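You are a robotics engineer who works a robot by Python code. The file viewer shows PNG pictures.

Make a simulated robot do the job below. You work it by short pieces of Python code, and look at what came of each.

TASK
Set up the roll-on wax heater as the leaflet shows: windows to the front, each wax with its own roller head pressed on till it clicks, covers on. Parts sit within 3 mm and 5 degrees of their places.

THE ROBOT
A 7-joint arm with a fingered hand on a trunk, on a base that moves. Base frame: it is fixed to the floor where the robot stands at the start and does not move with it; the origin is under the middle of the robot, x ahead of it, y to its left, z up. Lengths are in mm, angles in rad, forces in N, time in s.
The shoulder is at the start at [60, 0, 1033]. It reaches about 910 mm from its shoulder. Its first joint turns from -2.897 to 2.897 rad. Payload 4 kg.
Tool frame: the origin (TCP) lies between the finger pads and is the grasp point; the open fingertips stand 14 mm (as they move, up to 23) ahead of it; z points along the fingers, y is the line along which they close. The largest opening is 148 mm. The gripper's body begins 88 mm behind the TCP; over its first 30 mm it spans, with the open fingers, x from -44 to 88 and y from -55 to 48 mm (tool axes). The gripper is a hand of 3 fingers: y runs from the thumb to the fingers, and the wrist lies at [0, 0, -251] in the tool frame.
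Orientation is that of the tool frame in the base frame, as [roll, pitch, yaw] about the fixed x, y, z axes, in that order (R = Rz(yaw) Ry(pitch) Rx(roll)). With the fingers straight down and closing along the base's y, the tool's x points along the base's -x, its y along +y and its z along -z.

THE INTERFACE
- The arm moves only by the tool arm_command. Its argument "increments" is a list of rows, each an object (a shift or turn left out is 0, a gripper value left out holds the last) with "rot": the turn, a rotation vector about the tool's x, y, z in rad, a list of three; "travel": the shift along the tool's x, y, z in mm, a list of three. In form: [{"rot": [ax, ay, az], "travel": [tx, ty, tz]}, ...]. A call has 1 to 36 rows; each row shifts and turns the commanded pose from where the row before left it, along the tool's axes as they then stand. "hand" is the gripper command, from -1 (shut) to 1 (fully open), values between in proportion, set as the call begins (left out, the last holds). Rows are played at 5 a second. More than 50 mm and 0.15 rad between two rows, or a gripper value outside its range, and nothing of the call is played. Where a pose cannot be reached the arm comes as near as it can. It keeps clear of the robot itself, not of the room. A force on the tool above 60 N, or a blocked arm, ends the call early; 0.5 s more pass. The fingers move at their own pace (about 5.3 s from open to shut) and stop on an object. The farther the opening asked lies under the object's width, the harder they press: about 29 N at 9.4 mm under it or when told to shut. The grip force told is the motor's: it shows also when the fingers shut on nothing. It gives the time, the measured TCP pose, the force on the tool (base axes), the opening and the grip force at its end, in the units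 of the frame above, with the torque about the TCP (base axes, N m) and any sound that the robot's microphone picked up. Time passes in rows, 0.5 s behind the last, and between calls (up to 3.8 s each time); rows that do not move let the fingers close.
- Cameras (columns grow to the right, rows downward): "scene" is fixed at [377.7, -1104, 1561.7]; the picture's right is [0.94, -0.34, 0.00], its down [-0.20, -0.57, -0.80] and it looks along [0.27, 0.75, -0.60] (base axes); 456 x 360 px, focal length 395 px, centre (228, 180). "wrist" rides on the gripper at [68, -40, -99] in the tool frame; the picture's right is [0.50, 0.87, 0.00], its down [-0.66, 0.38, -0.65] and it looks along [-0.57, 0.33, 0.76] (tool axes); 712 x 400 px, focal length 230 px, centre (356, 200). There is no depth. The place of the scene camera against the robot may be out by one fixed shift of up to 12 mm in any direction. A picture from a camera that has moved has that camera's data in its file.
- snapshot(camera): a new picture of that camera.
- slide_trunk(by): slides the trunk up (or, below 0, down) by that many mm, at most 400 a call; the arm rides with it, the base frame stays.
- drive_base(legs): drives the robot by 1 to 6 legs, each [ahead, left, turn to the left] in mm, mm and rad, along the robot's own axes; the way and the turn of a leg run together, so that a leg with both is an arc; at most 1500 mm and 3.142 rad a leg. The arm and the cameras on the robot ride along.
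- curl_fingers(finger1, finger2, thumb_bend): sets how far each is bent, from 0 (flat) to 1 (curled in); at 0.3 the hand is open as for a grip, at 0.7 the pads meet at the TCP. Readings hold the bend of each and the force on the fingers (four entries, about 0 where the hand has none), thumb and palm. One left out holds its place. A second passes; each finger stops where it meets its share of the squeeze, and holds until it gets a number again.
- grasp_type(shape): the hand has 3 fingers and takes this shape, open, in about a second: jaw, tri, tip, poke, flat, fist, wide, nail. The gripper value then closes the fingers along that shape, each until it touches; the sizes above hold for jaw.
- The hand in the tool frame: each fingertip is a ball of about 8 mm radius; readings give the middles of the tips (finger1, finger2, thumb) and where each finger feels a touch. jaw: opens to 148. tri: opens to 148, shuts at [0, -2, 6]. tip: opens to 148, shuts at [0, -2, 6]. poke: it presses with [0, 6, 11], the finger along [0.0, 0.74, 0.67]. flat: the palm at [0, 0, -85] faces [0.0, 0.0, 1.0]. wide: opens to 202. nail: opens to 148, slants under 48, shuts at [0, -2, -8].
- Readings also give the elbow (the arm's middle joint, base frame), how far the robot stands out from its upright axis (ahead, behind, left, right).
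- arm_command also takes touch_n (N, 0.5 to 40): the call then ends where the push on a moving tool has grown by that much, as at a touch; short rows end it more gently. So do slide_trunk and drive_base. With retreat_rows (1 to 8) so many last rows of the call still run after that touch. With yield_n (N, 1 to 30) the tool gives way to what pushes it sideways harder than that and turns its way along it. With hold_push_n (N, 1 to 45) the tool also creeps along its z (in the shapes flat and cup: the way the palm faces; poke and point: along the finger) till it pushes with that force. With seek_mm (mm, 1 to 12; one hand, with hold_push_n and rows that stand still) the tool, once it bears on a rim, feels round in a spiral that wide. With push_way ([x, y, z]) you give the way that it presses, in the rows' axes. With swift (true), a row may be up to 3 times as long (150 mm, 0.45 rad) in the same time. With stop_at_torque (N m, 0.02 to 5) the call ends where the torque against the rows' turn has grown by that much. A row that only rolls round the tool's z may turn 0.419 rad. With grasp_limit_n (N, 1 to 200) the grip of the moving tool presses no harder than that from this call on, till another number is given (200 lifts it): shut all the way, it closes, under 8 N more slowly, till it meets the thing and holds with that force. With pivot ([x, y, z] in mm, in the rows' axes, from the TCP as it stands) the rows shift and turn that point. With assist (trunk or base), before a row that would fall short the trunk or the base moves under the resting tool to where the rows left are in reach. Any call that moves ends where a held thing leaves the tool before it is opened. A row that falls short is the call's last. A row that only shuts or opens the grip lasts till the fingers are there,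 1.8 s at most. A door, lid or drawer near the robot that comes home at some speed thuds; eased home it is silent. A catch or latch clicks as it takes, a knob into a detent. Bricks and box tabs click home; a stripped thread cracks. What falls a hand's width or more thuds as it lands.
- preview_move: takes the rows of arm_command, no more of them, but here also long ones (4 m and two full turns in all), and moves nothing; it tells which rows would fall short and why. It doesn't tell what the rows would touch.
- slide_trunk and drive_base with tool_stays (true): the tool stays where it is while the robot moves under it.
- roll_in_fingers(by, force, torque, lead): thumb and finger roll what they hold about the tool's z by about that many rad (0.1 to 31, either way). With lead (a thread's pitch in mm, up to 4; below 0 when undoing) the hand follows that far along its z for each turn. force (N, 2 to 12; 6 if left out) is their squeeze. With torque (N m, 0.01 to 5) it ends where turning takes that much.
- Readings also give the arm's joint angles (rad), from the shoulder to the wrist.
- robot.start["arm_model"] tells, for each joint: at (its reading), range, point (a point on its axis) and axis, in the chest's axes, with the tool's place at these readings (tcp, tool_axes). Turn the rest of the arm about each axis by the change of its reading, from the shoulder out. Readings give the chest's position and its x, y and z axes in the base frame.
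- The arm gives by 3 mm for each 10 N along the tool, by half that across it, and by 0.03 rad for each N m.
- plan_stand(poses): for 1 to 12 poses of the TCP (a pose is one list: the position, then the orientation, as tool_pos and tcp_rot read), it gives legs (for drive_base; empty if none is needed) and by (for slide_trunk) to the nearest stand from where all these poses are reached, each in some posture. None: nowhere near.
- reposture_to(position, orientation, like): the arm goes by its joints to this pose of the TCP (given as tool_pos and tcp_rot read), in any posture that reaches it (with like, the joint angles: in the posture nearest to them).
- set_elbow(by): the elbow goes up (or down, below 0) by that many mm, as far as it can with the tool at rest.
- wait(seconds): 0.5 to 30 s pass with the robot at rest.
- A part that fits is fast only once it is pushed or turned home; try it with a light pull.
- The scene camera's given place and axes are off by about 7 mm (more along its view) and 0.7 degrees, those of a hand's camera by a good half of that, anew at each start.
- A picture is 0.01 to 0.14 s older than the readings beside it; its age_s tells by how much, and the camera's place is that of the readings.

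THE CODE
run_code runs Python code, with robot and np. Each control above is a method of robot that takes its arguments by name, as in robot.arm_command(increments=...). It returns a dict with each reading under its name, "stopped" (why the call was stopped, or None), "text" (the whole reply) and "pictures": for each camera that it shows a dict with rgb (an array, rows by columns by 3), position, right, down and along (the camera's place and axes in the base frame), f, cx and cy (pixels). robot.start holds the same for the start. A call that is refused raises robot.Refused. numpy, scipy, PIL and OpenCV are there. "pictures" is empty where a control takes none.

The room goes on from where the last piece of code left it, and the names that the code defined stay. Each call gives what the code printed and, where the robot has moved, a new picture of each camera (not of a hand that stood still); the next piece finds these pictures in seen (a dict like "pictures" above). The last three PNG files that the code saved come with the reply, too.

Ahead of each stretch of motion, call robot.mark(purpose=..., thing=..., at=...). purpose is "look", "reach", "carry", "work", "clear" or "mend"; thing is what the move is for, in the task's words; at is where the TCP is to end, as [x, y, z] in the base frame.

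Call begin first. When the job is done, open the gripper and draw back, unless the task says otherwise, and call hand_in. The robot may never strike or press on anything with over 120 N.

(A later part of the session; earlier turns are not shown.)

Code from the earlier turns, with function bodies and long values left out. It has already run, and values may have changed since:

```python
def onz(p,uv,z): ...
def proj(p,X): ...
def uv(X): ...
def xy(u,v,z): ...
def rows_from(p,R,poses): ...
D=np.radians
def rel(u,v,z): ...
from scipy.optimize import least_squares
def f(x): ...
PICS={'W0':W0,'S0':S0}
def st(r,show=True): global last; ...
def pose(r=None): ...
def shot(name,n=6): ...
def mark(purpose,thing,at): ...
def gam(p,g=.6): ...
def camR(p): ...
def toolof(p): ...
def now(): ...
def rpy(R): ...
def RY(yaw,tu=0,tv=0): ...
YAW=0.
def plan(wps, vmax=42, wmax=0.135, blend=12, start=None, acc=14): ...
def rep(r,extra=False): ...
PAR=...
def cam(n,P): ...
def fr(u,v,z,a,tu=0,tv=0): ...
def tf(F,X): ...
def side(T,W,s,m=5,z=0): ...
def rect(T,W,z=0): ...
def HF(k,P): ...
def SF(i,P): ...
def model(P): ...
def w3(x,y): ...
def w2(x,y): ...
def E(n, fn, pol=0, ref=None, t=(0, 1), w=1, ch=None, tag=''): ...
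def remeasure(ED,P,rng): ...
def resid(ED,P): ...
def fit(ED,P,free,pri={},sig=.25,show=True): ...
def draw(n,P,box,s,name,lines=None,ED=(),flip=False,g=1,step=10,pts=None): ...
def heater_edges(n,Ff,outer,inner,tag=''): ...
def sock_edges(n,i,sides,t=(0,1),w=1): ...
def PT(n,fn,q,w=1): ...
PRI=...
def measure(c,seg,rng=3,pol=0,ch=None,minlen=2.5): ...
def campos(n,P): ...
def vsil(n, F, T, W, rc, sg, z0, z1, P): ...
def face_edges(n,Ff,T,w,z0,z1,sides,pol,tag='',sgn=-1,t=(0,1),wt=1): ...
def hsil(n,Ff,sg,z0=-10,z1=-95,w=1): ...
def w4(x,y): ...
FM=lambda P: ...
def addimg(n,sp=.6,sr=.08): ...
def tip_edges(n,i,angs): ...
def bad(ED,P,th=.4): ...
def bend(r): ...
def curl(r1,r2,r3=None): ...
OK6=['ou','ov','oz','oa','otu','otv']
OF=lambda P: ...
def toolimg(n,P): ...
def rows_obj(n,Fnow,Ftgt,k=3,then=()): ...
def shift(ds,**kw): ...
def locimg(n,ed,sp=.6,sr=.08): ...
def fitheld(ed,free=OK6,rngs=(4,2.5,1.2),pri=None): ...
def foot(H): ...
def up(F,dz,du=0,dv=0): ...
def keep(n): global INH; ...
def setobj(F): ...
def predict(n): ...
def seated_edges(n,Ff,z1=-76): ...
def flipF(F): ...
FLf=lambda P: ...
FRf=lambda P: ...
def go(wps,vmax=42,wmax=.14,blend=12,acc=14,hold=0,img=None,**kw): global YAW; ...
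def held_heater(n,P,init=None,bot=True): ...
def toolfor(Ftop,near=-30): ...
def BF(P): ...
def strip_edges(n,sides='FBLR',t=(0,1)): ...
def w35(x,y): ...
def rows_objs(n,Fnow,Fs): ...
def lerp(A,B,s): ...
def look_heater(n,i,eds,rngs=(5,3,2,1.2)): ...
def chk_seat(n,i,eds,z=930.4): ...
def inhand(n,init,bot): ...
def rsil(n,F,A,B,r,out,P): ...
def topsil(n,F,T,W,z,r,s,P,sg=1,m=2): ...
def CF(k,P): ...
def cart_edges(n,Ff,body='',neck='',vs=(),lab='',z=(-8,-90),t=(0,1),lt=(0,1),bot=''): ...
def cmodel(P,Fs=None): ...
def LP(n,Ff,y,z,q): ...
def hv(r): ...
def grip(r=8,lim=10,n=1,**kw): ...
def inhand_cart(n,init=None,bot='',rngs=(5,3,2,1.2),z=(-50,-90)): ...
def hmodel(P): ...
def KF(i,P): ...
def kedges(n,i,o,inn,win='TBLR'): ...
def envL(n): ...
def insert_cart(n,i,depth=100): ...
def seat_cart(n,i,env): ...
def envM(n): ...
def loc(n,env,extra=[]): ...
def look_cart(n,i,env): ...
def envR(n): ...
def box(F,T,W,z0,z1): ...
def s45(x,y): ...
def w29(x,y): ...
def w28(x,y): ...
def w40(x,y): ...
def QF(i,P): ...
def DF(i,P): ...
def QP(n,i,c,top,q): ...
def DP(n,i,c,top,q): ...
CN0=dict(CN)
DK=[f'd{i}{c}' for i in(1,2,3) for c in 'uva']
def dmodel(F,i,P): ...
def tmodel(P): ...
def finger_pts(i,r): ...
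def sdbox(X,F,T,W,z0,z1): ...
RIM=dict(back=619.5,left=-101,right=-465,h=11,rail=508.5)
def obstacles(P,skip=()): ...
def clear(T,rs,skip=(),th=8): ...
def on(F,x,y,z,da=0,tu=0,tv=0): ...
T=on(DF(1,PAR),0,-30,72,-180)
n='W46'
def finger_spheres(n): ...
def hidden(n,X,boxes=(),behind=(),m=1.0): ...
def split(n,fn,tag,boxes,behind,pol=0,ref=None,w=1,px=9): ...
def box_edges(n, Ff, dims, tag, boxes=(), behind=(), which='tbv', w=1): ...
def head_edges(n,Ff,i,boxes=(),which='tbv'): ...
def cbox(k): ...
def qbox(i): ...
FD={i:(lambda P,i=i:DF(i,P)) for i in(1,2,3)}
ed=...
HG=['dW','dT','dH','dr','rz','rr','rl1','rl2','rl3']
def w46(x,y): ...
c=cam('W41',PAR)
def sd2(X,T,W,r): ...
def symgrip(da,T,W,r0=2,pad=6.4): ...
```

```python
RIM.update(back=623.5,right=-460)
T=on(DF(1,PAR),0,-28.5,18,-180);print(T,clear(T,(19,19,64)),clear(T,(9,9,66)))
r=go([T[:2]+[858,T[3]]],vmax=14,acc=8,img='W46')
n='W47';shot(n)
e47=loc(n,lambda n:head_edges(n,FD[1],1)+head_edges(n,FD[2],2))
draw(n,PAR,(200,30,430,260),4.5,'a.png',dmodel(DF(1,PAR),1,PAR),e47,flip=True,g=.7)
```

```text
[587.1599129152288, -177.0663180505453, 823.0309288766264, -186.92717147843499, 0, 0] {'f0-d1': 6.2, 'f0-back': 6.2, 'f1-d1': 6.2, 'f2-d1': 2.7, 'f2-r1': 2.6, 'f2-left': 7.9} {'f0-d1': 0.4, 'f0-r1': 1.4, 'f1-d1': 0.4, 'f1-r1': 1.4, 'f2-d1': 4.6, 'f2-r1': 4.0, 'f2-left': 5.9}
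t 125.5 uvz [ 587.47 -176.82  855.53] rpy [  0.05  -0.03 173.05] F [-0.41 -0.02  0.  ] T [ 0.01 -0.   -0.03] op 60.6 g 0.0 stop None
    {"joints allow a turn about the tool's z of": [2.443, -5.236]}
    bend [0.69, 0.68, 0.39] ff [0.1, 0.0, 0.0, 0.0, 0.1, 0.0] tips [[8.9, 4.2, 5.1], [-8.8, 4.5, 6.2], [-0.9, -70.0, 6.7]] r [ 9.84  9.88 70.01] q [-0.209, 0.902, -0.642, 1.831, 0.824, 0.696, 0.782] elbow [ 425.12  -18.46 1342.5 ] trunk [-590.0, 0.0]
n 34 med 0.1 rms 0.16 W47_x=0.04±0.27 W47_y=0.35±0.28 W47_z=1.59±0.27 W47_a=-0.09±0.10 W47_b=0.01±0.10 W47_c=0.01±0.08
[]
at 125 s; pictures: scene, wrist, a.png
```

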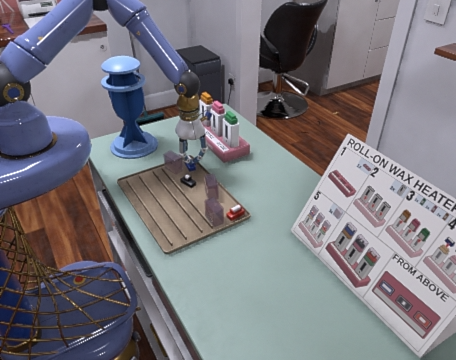

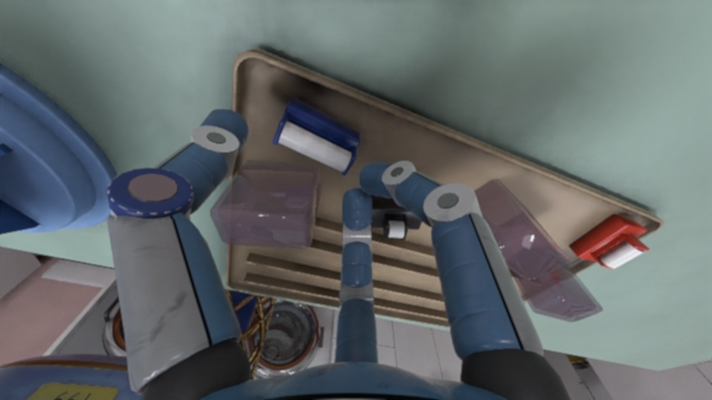

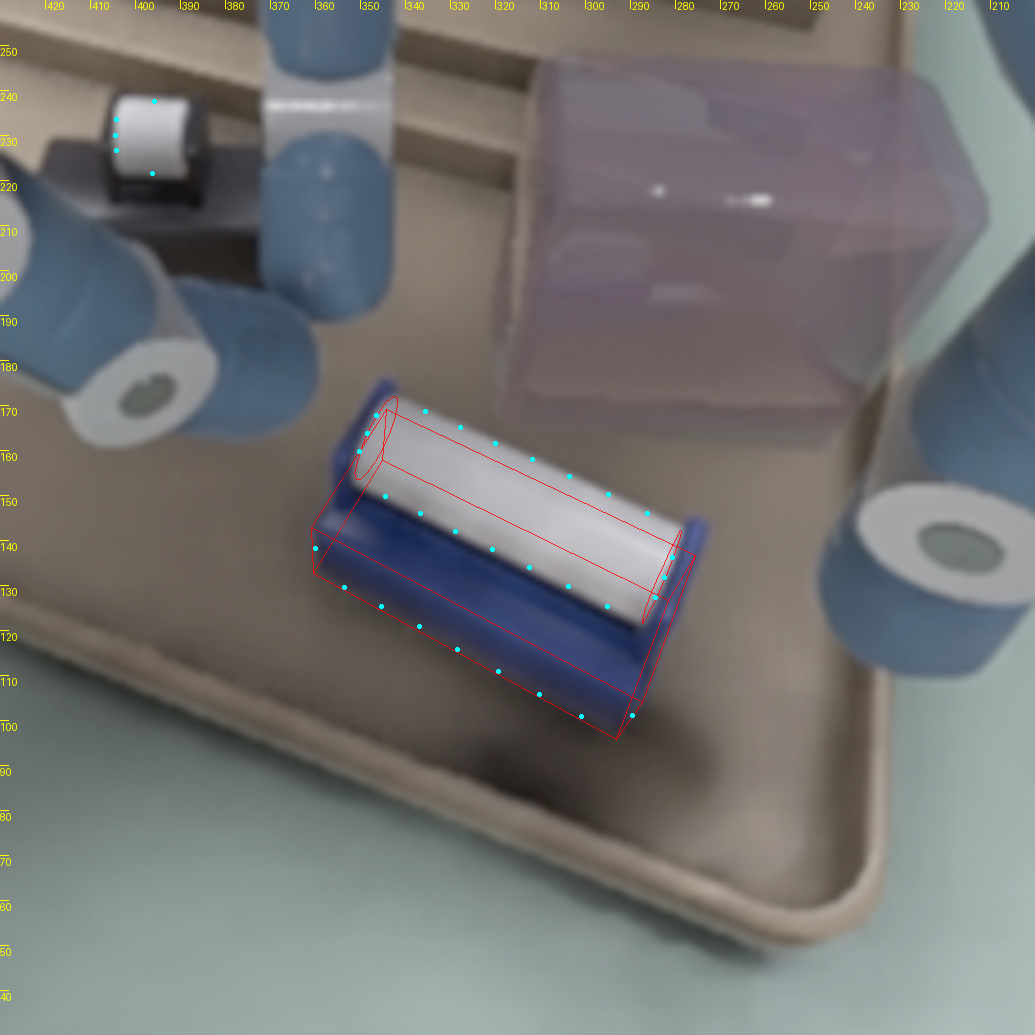

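```python
T=on(DF(1,PAR),0,-30.7,17,-180);print(T,clear(T,(9.5,9.5,70)))
r=go([T[:2]+[848,T[3]],T],vmax=5,acc=5,blend=3,img='W47',touch_n=2.5)
n='W48';shot(n);e48=loc(n,lambda n:head_edges(n,FD[1],1)+head_edges(n,FD[2],2));print(toolimg(n,PAR)[0])
draw(n,PAR,(200,80,430,260),4.5,'a.png',dmodel(DF(1,PAR),1,PAR),e48,flip=True,g=.7)
```

```text
[586.8945761460133, -179.25025861725086, 822.0309288766264, -186.92717147843499, 0, 0] {'f0-d1': 2.8, 'f0-r1': 3.8, 'f1-d1': 2.8, 'f1-r1': 3.8, 'f2-d1': 6.0, 'f2-r1': 4.4, 'f2-left': 4.1}
t 127.5 uvz [ 586.24 -180.05  821.55] rpy [  0.05  -0.1  173.07] F [ 0.31 -0.47 -0.1 ] T [-0.   -0.02 -0.03] op 60.6 g 0.1 stop None
    {"joints allow a turn about the tool's z of": [2.443, -5.236]}
    bend [0.69, 0.68, 0.39] ff [0.0, 0.0, 0.0, 0.0, 0.0, 0.1] tips [[8.9, 4.2, 5.1], [-8.8, 4.5, 6.2], [-0.9, -70.0, 6.7]] r [ 9.84  9.88 70.01] q [-0.162, 0.974, -0.583, 1.808, 0.871, 0.637, 0.744] elbow [ 440.01  -25.61 1320.2 ] trunk [-590.0, 0.0]
n 42 med 0.18 rms 0.28 W48_x=0.79±0.20 W48_y=1.24±0.22 W48_z=0.49±0.20 W48_a=-0.15±0.09 W48_b=-0.06±0.10 W48_c=-0.10±0.08
[('W48', 'dbB', 0.56), ('W48', 'dbB', -0.59), ('W48', 'dbB', -0.55), ('W48', 'dbB', -0.63)]
[ 587.08 -178.94  822.05]
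at 127 s; pictures: scene, wrist, a.png
```

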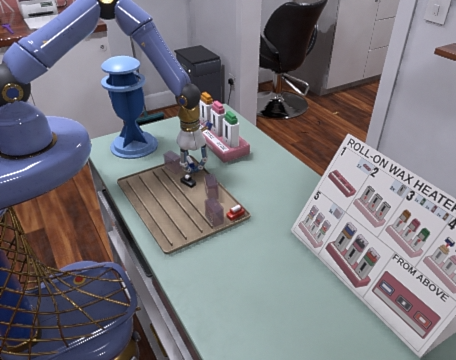

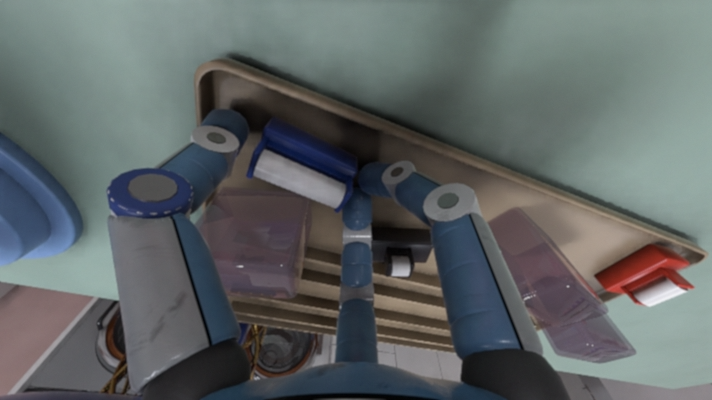

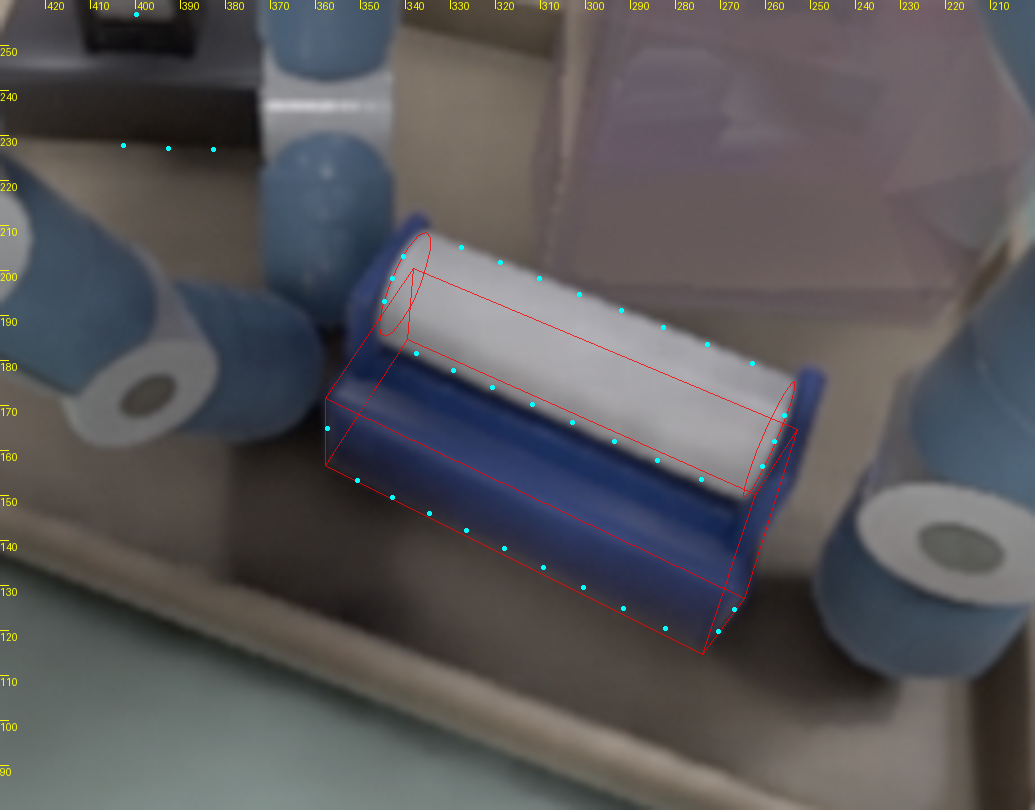

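```python
ed+=e47+e48
fit(ed,PAR,HG+DK+['tz']+sum([addimg(n,.8,.1) for n in('W46','W29','W47','W48')],[]),PRI,sig=.3)
r=rep(robot.curl_fingers(thumb_bend=.48),True)
def inhand_head(n,i,init=None,da=0,rngs=(4,2.5,1.2),which='tbv',boxx=(220,110,420,240)):
    if n not in PICS: shot(n)
    addimg(n,1,.12);p,R=toolimg(n,PAR);e=rpy(R)
    if init is not None:
        X=p+R@np.array(init);PAR.update(ou=X[0],ov=X[1],oz=X[2],oa=(e[2]-da+180)%360-180,otu=0,otv=0)
    else: predict(n)
    pri={k:(PAR[k],s) for k,s in zip(OK6,[3,3,3,4,4,4])}
    eh=head_edges(n,OF,i,which=which);fitheld(eh,rngs=rngs,pri=pri);keep(n);print('inhand',INH[0],toolfor(fr(0,0,0,0),YAW))
    draw(n,PAR,boxx,5,'a.png',dmodel(OF(PAR),i,PAR),eh,flip=True,g=.7);return eh
eh=inhand_head('W49',1,[0,-27,17],-180)
```

```text
n 199 med 0.08 rms 0.22 dW=49.47±0.25 dT=23.01±0.35 dH=15.37±0.44 dr=1.33±0.48 rz=26.44±0.25 rr=6.50±0.04 rl1=41.24±0.14 rl2=10.92±0.36 rl3=24.89±0.41 d1u=590.49±0.22 d1v=-148.88±0.19 d1a=-6.48±0.17 d2u=545.00±0.20 d2v=-229.09±0.13 d2a=19.31±0.41 d3u=594.88±0.27 d3v=-431.91±0.22 d3a=97.18±0.54 tz=804.93±0.33 W46_x=0.26±0.38 W46_y=0.44±0.27 W46_z=0.09±0.36 W46_a=0.00±0.06 W46_b=-0.02±0.09 W46_c=0.01±0.06 W29_x=0.47±0.49 W29_y=0.68±0.38 W29_z=0.76±0.63 W29_a=0.04±0.09 W29_b=-0.06±0.09 W29_c=0.02±0.10 W47_x=-0.14±0.38 W47_y=0.16±0.31 W47_z=1.24±0.36 W47_a=-0.02±0.09 W47_b=0.03±0.09 W47_c=0.04±0.08 W48_x=0.71±0.35 W48_y=1.04±0.27 W48_z=0.26±0.30 W48_a=-0.07±0.08 W48_b=-0.01±0.09 W48_c=-0.08±0.08
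t 128.7 uvz [ 586.29 -180.05  821.62] rpy [  0.04  -0.13 173.07] F [0.51 0.   0.6 ] T [-0.   -0.02 -0.02] op 46.8 g 9.8 stop None
    {'mean force': [0.06, -0.13, 0.15], 'touch': [[8.6, 0.7, 6.2], [-9.6, 0.8, 6.2], [-0.4, -49.2, 7.2]]}
    bend [0.68, 0.68, 0.46] ff [4.8, 4.8, 0.0, 0.1, 9.6, 0.1] tips [[8.3, 5.9, 5.8], [-8.7, 7.5, 5.8], [-0.1, -55.3, 7.2]] r [10.18 11.49 55.3 ] q [-0.162, 0.972, -0.583, 1.808, 0.871, 0.637, 0.744] elbow [ 440.01  -25.61 1320.2 ] trunk [-590.0, 0.0]
n 27 med 0.04 rms 0.13 ou=589.51±0.26 ov=-153.62±0.68 oz=805.77±0.58 oa=-6.27±0.75 otu=1.22±1.20 otv=1.03±0.50
[]
inhand [ -0.03 -26.61  15.87] [  -0.63  -26.31   16.34 -180.66   -1.04   -1.28]
at 129 s; pictures: scene, wrist, a.png
```

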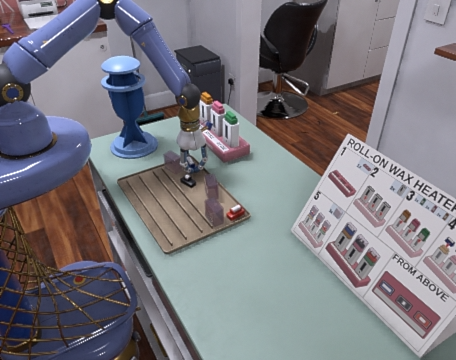

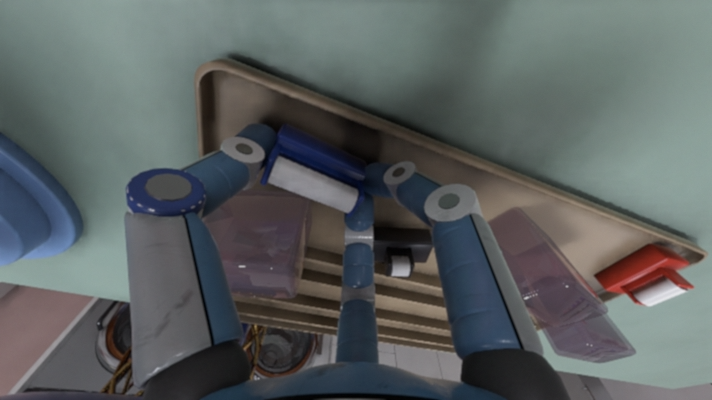

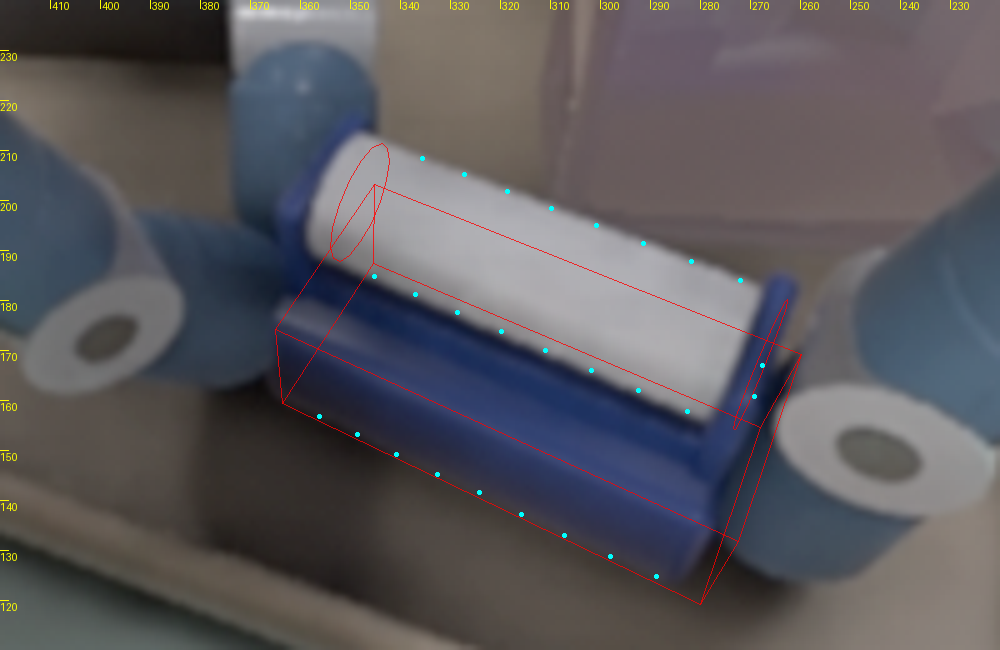

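```python
eh=inhand_head('W49',1,[0,-24.2,16.7],-180,rngs=(3,2,1.2))
PAR.update(mz=948.9,m1u=751.9,m1v=26.3,m1a=0.,m0u=752.,m0v=-58.,m0a=.8);PAR.update({'m-1u':751.8,'m-1v':-143.5,'m-1a':-.1})
def MF(i,P): return fr(P[f'm{i}u'],P[f'm{i}v'],P['mz'],P[f'm{i}a'])
T=toolfor(up(MF(1,PAR),10.3+16),-180);print(T);T[4:]=np.clip(T[4:],-1,1)
mark('carry','blue roller head',xy(T[0],T[1],966))
p,R=now()
r=go([(p[0],p[1],900,-186.5),(640,-130,1000,-184),T+[-5,-5,14,0,0,0],T],vmax=36,acc=8,blend=10)
n='W50';shot(n);eh=inhand_head(n,1,rngs=(3,2,1.2))
def mmodel(P): return sum([box(MF(i,P),P['cT'],P['cW'],-19,0)+box(MF(i,P),P['nT'],P['nW'],0,P['nH']) for i in(-1,0,1)],[])
draw(n,PAR,(200,20,620,280),3.4,'b.png',mmodel(PAR),flip=True,step=20)
```

```text
n 32 med 0.05 rms 0.09 ou=589.23±0.13 ov=-155.85±0.18 oz=805.62±0.24 oa=-6.57±0.30 otu=1.63±0.38 otv=0.84±0.27
[]
inhand [ -0.03 -24.36  16.02] [  -0.45  -23.95   16.63 -180.36   -1.46   -1.15]
[ 751.45    2.35  991.83 -180.36   -1.46   -1.15]
t 132.1 uvz [751.36   2.21 991.68] rpy [ -0.98  -0.67 179.37] F [0.45 0.22 0.1 ] T [-0.01  0.01  0.03] op 46.8 g 9.8 stop None
    {'touch': [[8.8, 0.6, 5.9], [-7.7, 1.2, 6.2], [-0.4, -48.9, 7.3]], "joints allow a turn about the tool's z of": [1.745, -4.887]}
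    bend [0.68, 0.68, 0.46] ff [4.6, 5.2, 0.0, 0.1, 9.8, 0.1] tips [[8.3, 5.9, 5.8], [-8.1, 5.6, 5.4], [-0.1, -55.3, 7.2]] r [10.18  9.85 55.3 ] q [-0.422, 1.035, -0.731, 1.018, 0.625, 1.278, 1.381] elbow [ 432.66   49.38 1305.9 ] trunk [-590.0, 0.0]
n 30 med 0.04 rms 0.1 ou=751.95±0.17 ov=26.35±0.60 oz=975.33±0.37 oa=-0.16±0.71 otu=0.83±1.08 otv=-0.15±0.36
[('W50', 'dbB', -0.45)]
inhand [  0.13 -24.42  15.94] [  -0.48  -23.9    16.7  -180.47   -1.81   -0.52]
at 132 s; pictures: scene, wrist, a.png, b.png
```

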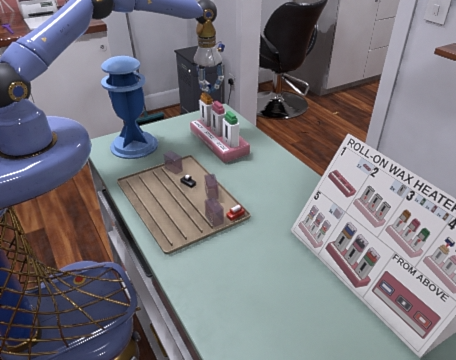

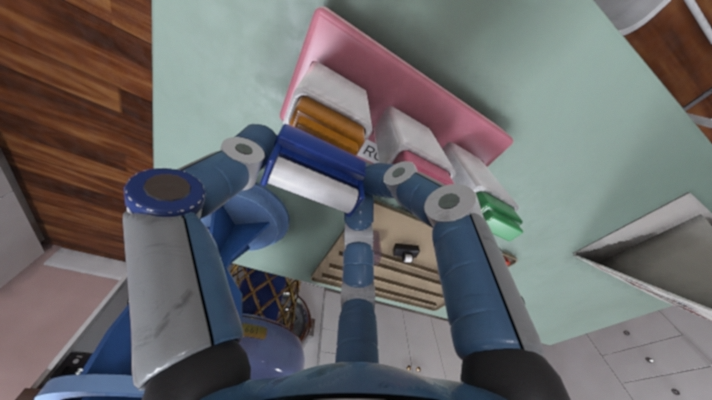

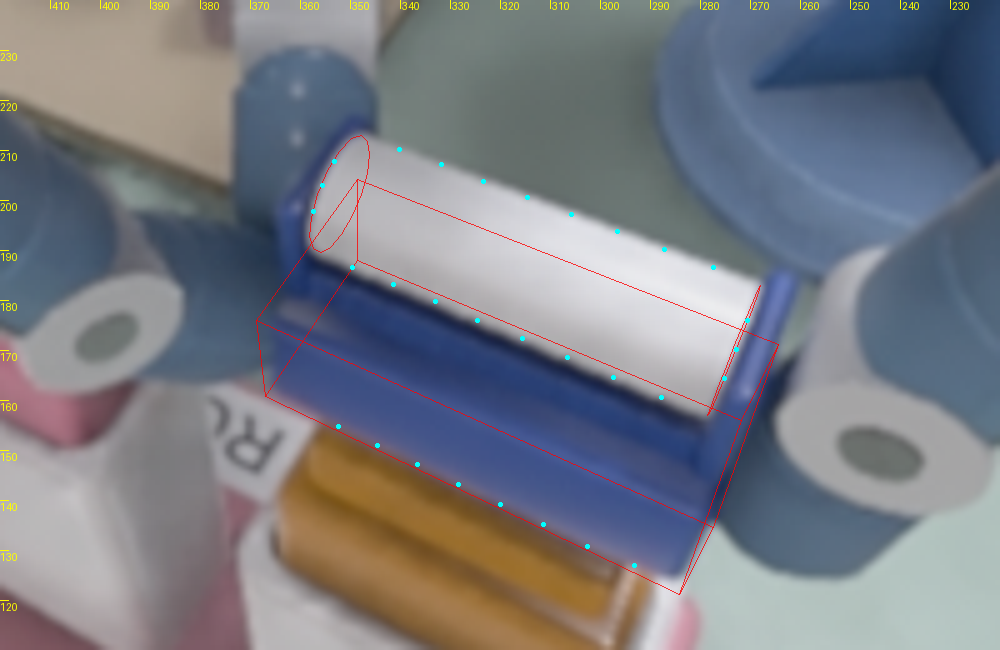

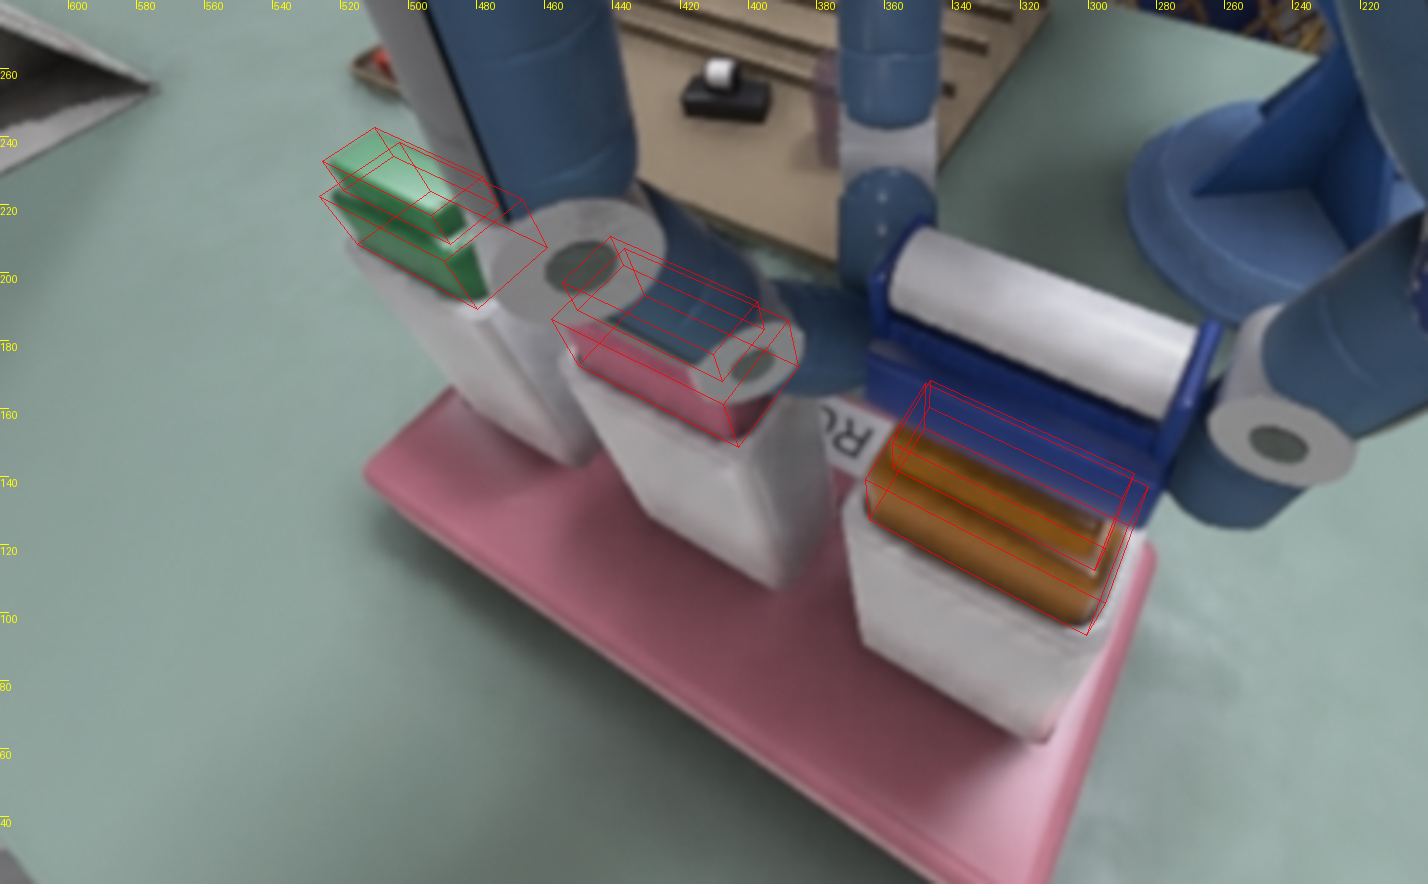

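```python
c=cam('W7',PAR);print([onz(c,w4(*q),PAR['Bz']) for q in [(283,495),(1197,505),(122,925),(1352,935),(700,957)]])
PAR.update(eW=254,eT=114,ex=-1,er=4)
def EF(P): F=BF(P);return tf(F,[P['ex'],0,0]),F[1]
def solids(heads=(),covers=()):
    o={'e':(EF(PAR),PAR['eT'],PAR['eW'],-40,0)}
    for i in(-1,0,1):
        o[f'k{i}']=(KF(i,PAR),PAR['hT']-1.5,PAR['hW']-1.5,-85,0);o[f'c{i}']=(MF(i,PAR),23,48,-19,-.5);o[f'n{i}']=(MF(i,PAR),15,41,0,10)
        if i in heads: o[f'd{i}']=(MF(i,PAR),23,49,0,15.5);o[f'r{i}']=(MF(i,PAR),14,PAR[f'rl{2-i}']+6,0,33.5)
        if i in covers: o[f'q{i}']=(KF(i,PAR),31,58,0,56)
    return o
def env_auto(n,held=(),heads=(),covers=(),carts=True):
    S=solids(heads,covers);oth=lambda *k:[v for j,v in S.items() if j not in k]+list(held)
    o=box_edges(n,EF,lambda P:(P['eT'],P['eW'],-40,0,P['er']),'e',oth('e'),which='t',w=.4)
    for i in(-1,0,1):
        o+=box_edges(n,lambda P,i=i:KF(i,P),lambda P:(P['hT'],P['hW'],-87,3,P['hr']),f'k{i}',oth(f'k{i}','e'),[S[f'k{j}'] for j in(-1,0,1) if j!=i],which='v',w=.6)
        if carts and i not in covers:
            o+=box_edges(n,lambda P,i=i:MF(i,P),lambda P:(P['cT2'],P['cW'],-20,0,P['cr']),f'c{i}',oth(f'c{i}'),which='v')
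            if i not in heads: o+=box_edges(n,lambda P,i=i:MF(i,P),lambda P:(P['nT'],P['nW'],-1,P['nH'],P['nr']),f'n{i}',oth(f'n{i}',f'c{i}'),[S[f'c{i}']],which='tv',w=.7)
    return o
PAR['cT2']=24
ee=env_auto('W45')+env_auto('W42',[(fr(752,-142,1052,0),26,52,-113,10)],carts=False)+[e for e in env_auto('W7',[(fr(755,-55,965,0),36,64,-115,0)],carts=False) if e['tag'][0]=='e']
for rng in(4,2.5,1.2): remeasure(ee,PAR,rng);fit([e for e in ee if e['tag'][0]=='e'],PAR,['eW','eT','ex','er'],dict(er=(4,1.5),ex=(0,3)),sig=max(.25,rng/5),show=rng<2)
predict('W50')
def heldhead(i): F=OF(PAR);return [(F,23,50,0,15.5),(F,14,PAR[f'rl{i}']+6,0,33.5)]
e50=loc('W50',lambda n:env_auto(n,heldhead(1)))
draw('W50',PAR,(200,0,620,260),3.4,'a.png',[],e50,flip=True,step=20)
draw('W45',PAR,(200,20,620,310),3,'b.png',[],ee,flip=True,step=20)
predict('W50');print(OF(PAR)[0],MF(1,PAR)[0])
```

```text
[array([804.24,  66.82, 845.37]), array([ 803.54, -184.47,  845.37]), array([700.  ,  65.7 , 845.37]), array([ 699.67, -182.68,  845.37]), array([695.08, -50.88, 845.37])]
n 14 med 0.02 rms 0.04 eW=253.65±1.29 eT=109.23±6.31 ex=-0.00±2.99 er=3.75±1.40
n 33 med 0.05 rms 0.18 W50_x=-0.23±0.38 W50_y=1.40±0.27 W50_z=0.10±0.54 W50_a=-0.06±0.07 W50_b=-0.04±0.10 W50_c=0.15±0.07
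[('W50', 'k0vFL', -0.52)]
[751.84  27.45 975.41] [751.9  26.3 948.9]
at 132 s; pictures: a.png, b.png
```

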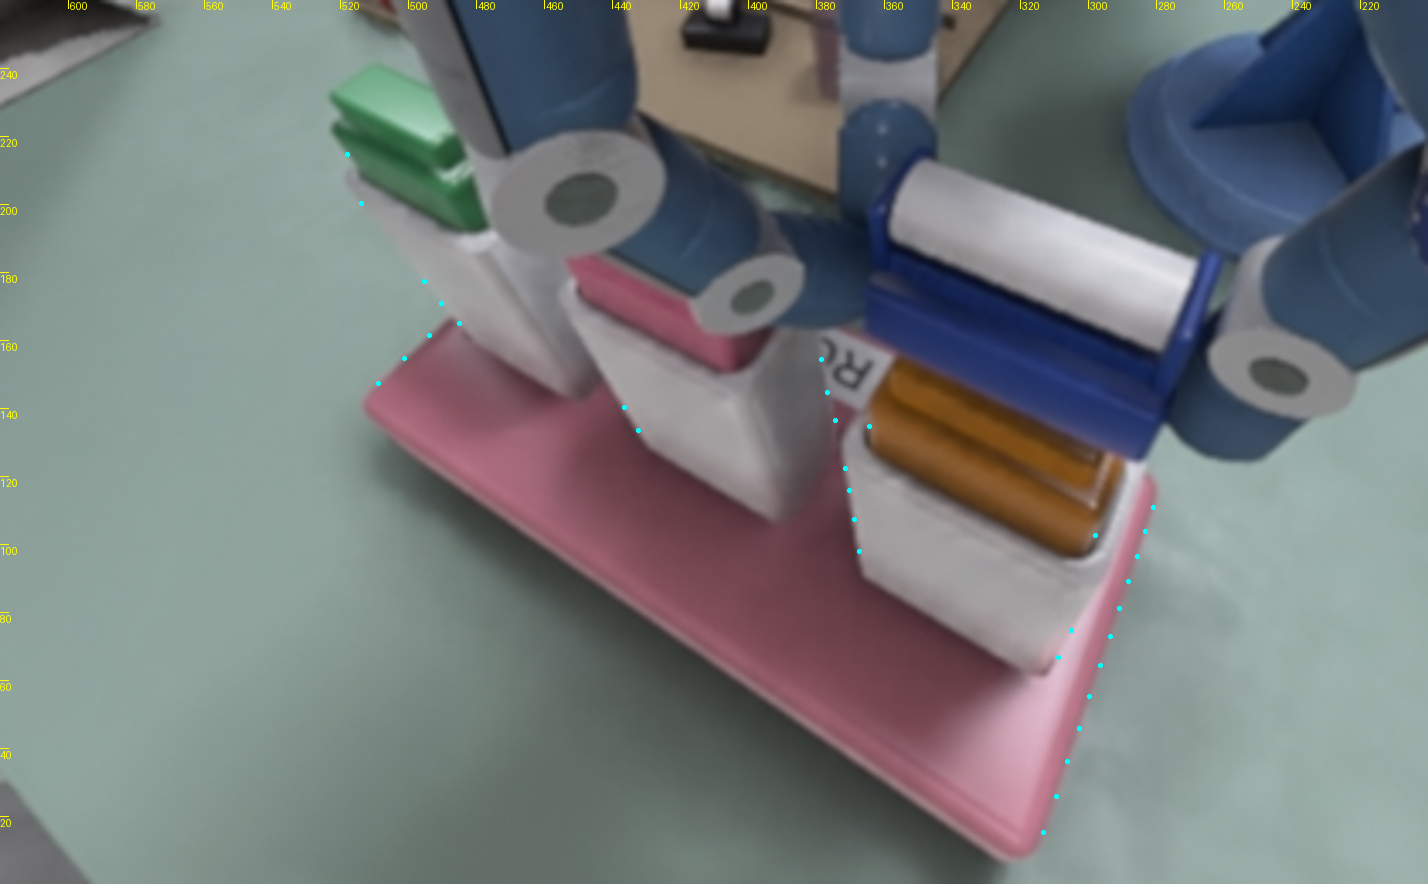

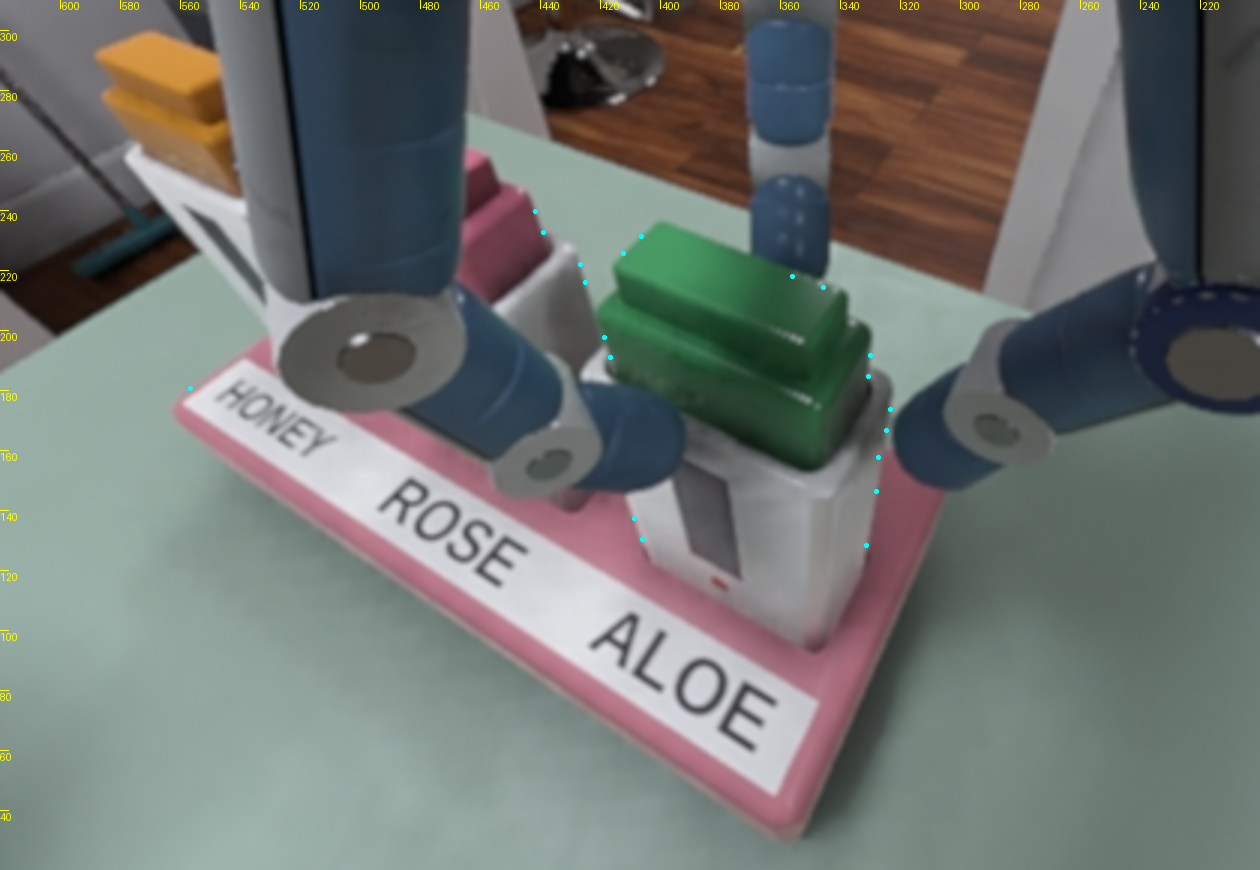

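```python
_env=env_auto
def env_auto(n,held=(),heads=(),covers=(),carts=True):
    o=_env(n,held,heads,covers,carts);S=solids(heads,covers);oth=lambda *k:[v for j,v in S.items() if j not in k]+list(held)
    for i in(-1,0,1):
        F=KF(i,PAR);c=(campos(n,PAR)-F[0])@F[1]
        for s,ok in dict(F=c[0]<-20,B=c[0]>20,L=c[1]>40,R=c[1]<-40).items():
            if not ok: continue
            if i not in covers: o+=split(n,lambda P,i=i,s=s:tf(KF(i,P),side(P['hTi'],P['hWi'],s,4)),f'k{i}i{s}',oth(f'k{i}',f'c{i}'),(),-1,lambda P,i=i:KF(i,P)[0],w=.6)
            o+=split(n,lambda P,i=i,s=s:tf(SF(i,P),side(P['sT'],P['sW'],s,6)),f's{i}{s}',oth(f'k{i}','e'),(),w=.4)
    P=PAR;w=P['lW']/2;a,b=-P['l0'],-P['l1']
    for s,X in {'B':[[a,-w+4,0],[a,w-4,0]],'F':[[b,-w+4,0],[b,w-4,0]],'L':[[a-3,w,0],[b+3,w,0]],'R':[[a-3,-w,0],[b+3,-w,0]]}.items():
        o+=split(n,lambda P,X=X:tf(BF(P),X),'strip'+s,oth('e'),(),1,lambda P:tf(BF(P),[-41,0,0]),w=.5,px=18)
    return o
def look_head(n,i,k,heads=(),rngs=(2.5,1.2),boxx=(220,80,420,240)):
    inhand_head(n,i,rngs=rngs,boxx=boxx);predict(n)
    e=loc(n,lambda n:env_auto(n,heldhead(i),heads));predict(n)
    print('head',[round(PAR[k],2) for k in OK6],'target',MF(k,PAR)[0]);draw(n,PAR,boxx,5,'b.png',[],e,flip=True,g=.7)
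look_head('W50',1,1)
def level(F,k=.6):
    setobj(F);return fr(PAR['ou'],PAR['ov'],PAR['oz'],PAR['oa'],PAR['otu']*k,PAR['otv']*k)
F0=level(OF(PAR));F1=up(MF(1,PAR),13)
r=rep(robot.arm_command(increments=rows_objs('W50',F0,[lerp(F0,F1,.4),lerp(F0,F1,.8),F1])),True)
look_head('W51',1,1)
```

```text
n 30 med 0.04 rms 0.1 ou=751.85±0.17 ov=27.45±0.60 oz=975.41±0.37 oa=-0.03±0.71 otu=0.79±1.08 otv=-0.19±0.36
[('W50', 'dbB', -0.45)]
inhand [  0.14 -24.42  15.93] [  -0.48  -23.9    16.7  -180.45   -1.83   -0.52]
n 45 med 0.11 rms 0.22 W50_x=-0.64±0.34 W50_y=1.37±0.27 W50_z=0.46±0.42 W50_a=-0.03±0.07 W50_b=-0.15±0.09 W50_c=0.19±0.06
[('W50', 'k1vBL', -0.5), ('W50', 'k1iB', 0.61)]
head [751.68, 27.44, 975.63, 0.02, 0.83, -0.3] target [751.9  26.3 948.9]
t 133.1 uvz [751.75   0.39 979.06] rpy [ -1.62  -0.82 179.33] F [ 0.12  0.59 -0.1 ] T [ 0.   -0.03  0.01] op 46.8 g 9.9 stop None
    {'touch': [[9.2, 1.2, 5.9], [-8.2, 1.6, 6.3], [-0.4, -49.6, 6.8]], "joints allow a turn about the tool's z of": [1.745, -4.887]}
    bend [0.68, 0.68, 0.46] ff [4.6, 5.2, 0.1, 0.0, 9.8, 0.0] tips [[8.3, 5.9, 5.8], [-8.1, 5.6, 5.4], [-0.1, -55.3, 7.2]] r [10.18  9.85 55.3 ] q [-0.426, 1.052, -0.73, 1.03, 0.625, 1.248, 1.379] elbow [ 433.03   53.28 1295.8 ] trunk [-590.0, 0.0]
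n 31 med 0.03 rms 0.04 ou=752.19±0.17 ov=24.53±0.57 oz=962.53±0.36 oa=-0.50±0.62 otu=0.53±1.02 otv=0.28±0.34
[]
inhand [ -0.07 -24.6   15.85] [  -0.32  -23.99   16.76 -180.17   -2.14   -1.11]
n 48 med 0.1 rms 0.26 W51_x=-0.41±0.31 W51_y=1.29±0.25 W51_z=-0.20±0.41 W51_a=-0.01±0.07 W51_b=-0.24±0.09 W51_c=0.21±0.05
[('W51', 'k0vFL', -0.6), ('W51', 'k1vBL', 0.81), ('W51', 'k1iB', 0.63)]
head [752.33, 25.55, 962.05, -0.29, 0.51, 0.04] target [751.9  26.3 948.9]
at 133 s; pictures: scene, wrist, a.png, b.png
```

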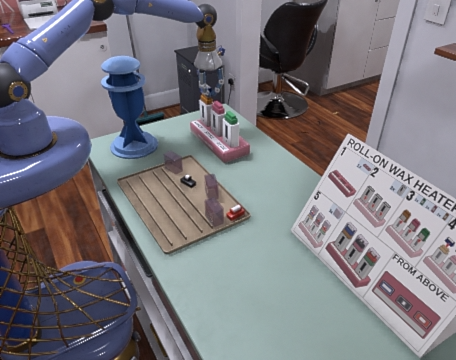

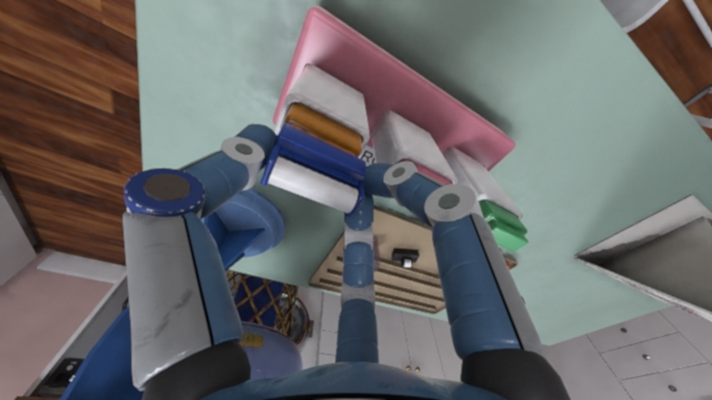

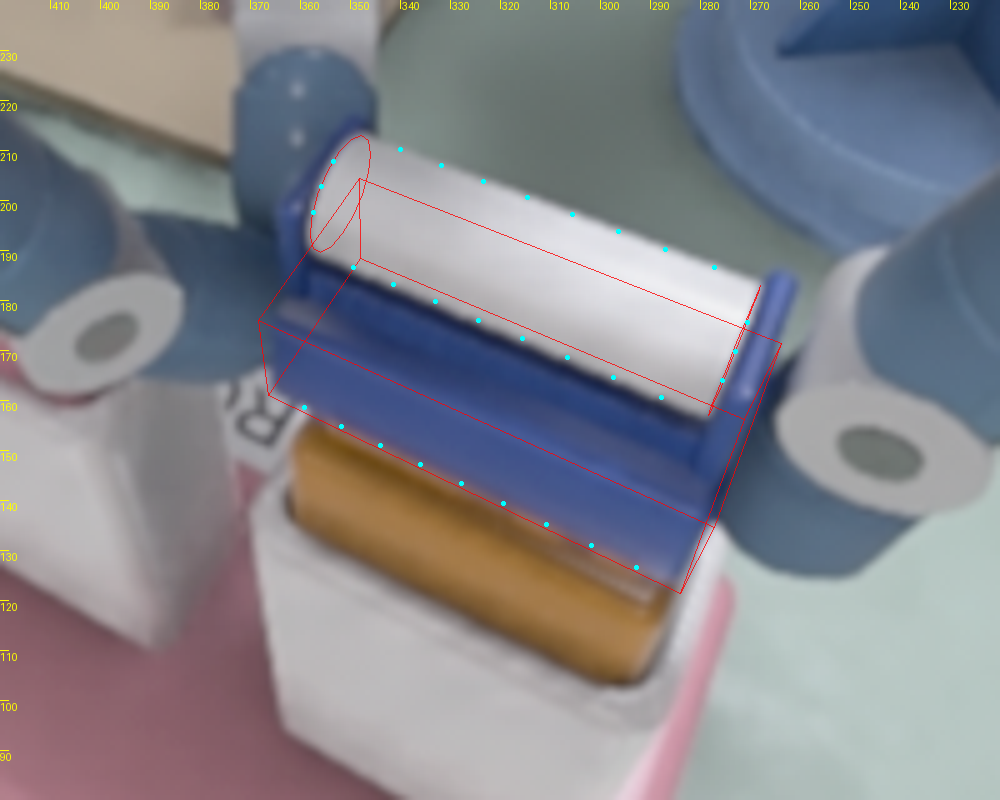

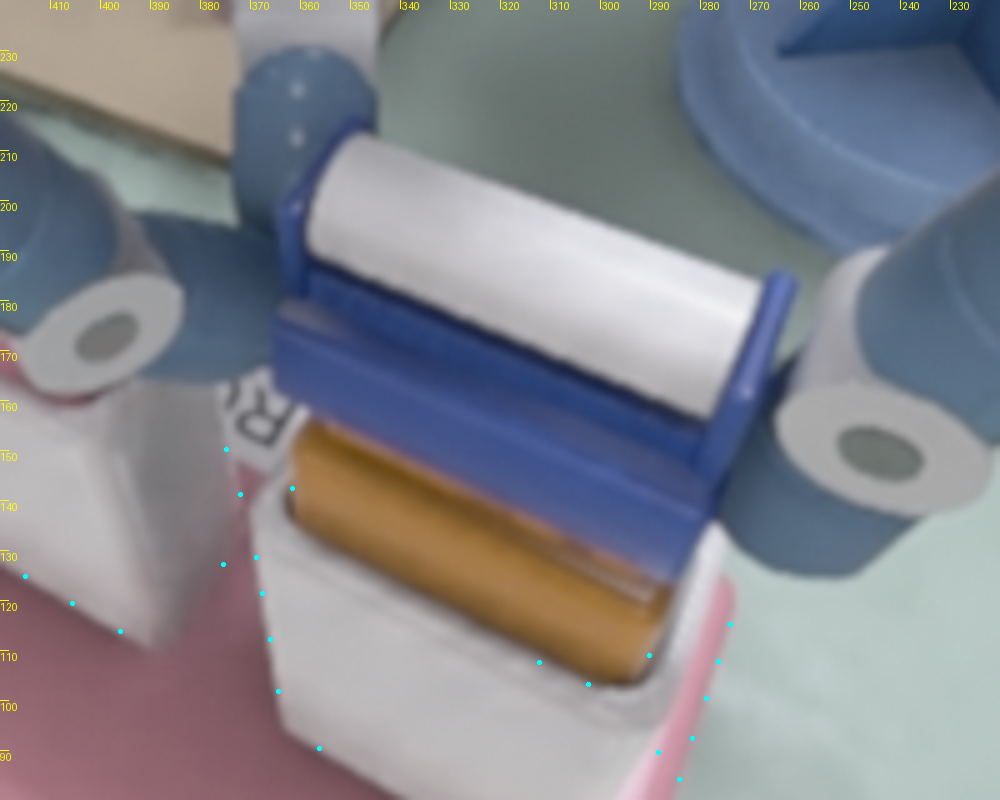

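```python
r=shift([(-.3,.6,-1)]+[(0,0,-1.5)]*9,touch_n=4)
look_head('W52',1,1)
```

```text
t 135.8 uvz [750.67   1.74 965.57] rpy [ -1.57  -0.78 179.4 ] F [ 0.27 -0.16  0.7 ] T [ 0.02 -0.02 -0.05] op 46.8 g 9.7 stop stopped in row 10: the force on the tool changed by as much as was asked; the commanded pose now lies on the row's line, as far along as the tool got
    {'touch': [[8.8, -0.4, 6.2], [-8.5, 0.4, 6.4], [0.5, -48.9, 6.8]], "joints allow a turn about the tool's z of": [1.745, -4.887], 'heard': 'snap', 'stopped in row 10': "the force on the tool changed by as much as was asked; the commanded pose now lies on the row's line, as far along as the tool got"}
    bend [0.68, 0.69, 0.45] ff [4.7, 5.4, 0.1, 0.0, 10.0, 0.0] tips [[8.3, 5.9, 5.8], [-8.1, 5.6, 5.4], [0.0, -55.1, 5.7]] r [10.18  9.85 55.1 ] q [-0.438, 1.073, -0.75, 1.042, 0.656, 1.232, 1.363] elbow [ 434.11   55.62 1291.8 ] trunk [-589.0, 1.0]
n 31 med 0.03 rms 0.04 ou=751.02±0.16 ov=25.77±0.57 oz=949.15±0.36 oa=-0.17±0.63 otu=0.27±1.03 otv=0.28±0.34
[]
inhand [ -0.13 -24.47  15.76] [  -0.36  -23.95   16.54 -180.44   -1.84   -1.07]
n 52 med 0.14 rms 0.26 W52_x=0.05±0.30 W52_y=1.09±0.29 W52_z=0.80±0.39 W52_a=-0.09±0.08 W52_b=-0.31±0.09 W52_c=0.20±0.05
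[('W52', 'k0vFL', -0.61), ('W52', 'c1vBR', -0.64), ('W52', 'k1iB', 0.72), ('W52', 'k1iB', 0.56)]
head [751.76, 26.43, 949.62, 0.04, 0.18, -0.03] target [751.9  26.3 948.9]
at 136 s; pictures: scene, wrist, a.png, b.png
```

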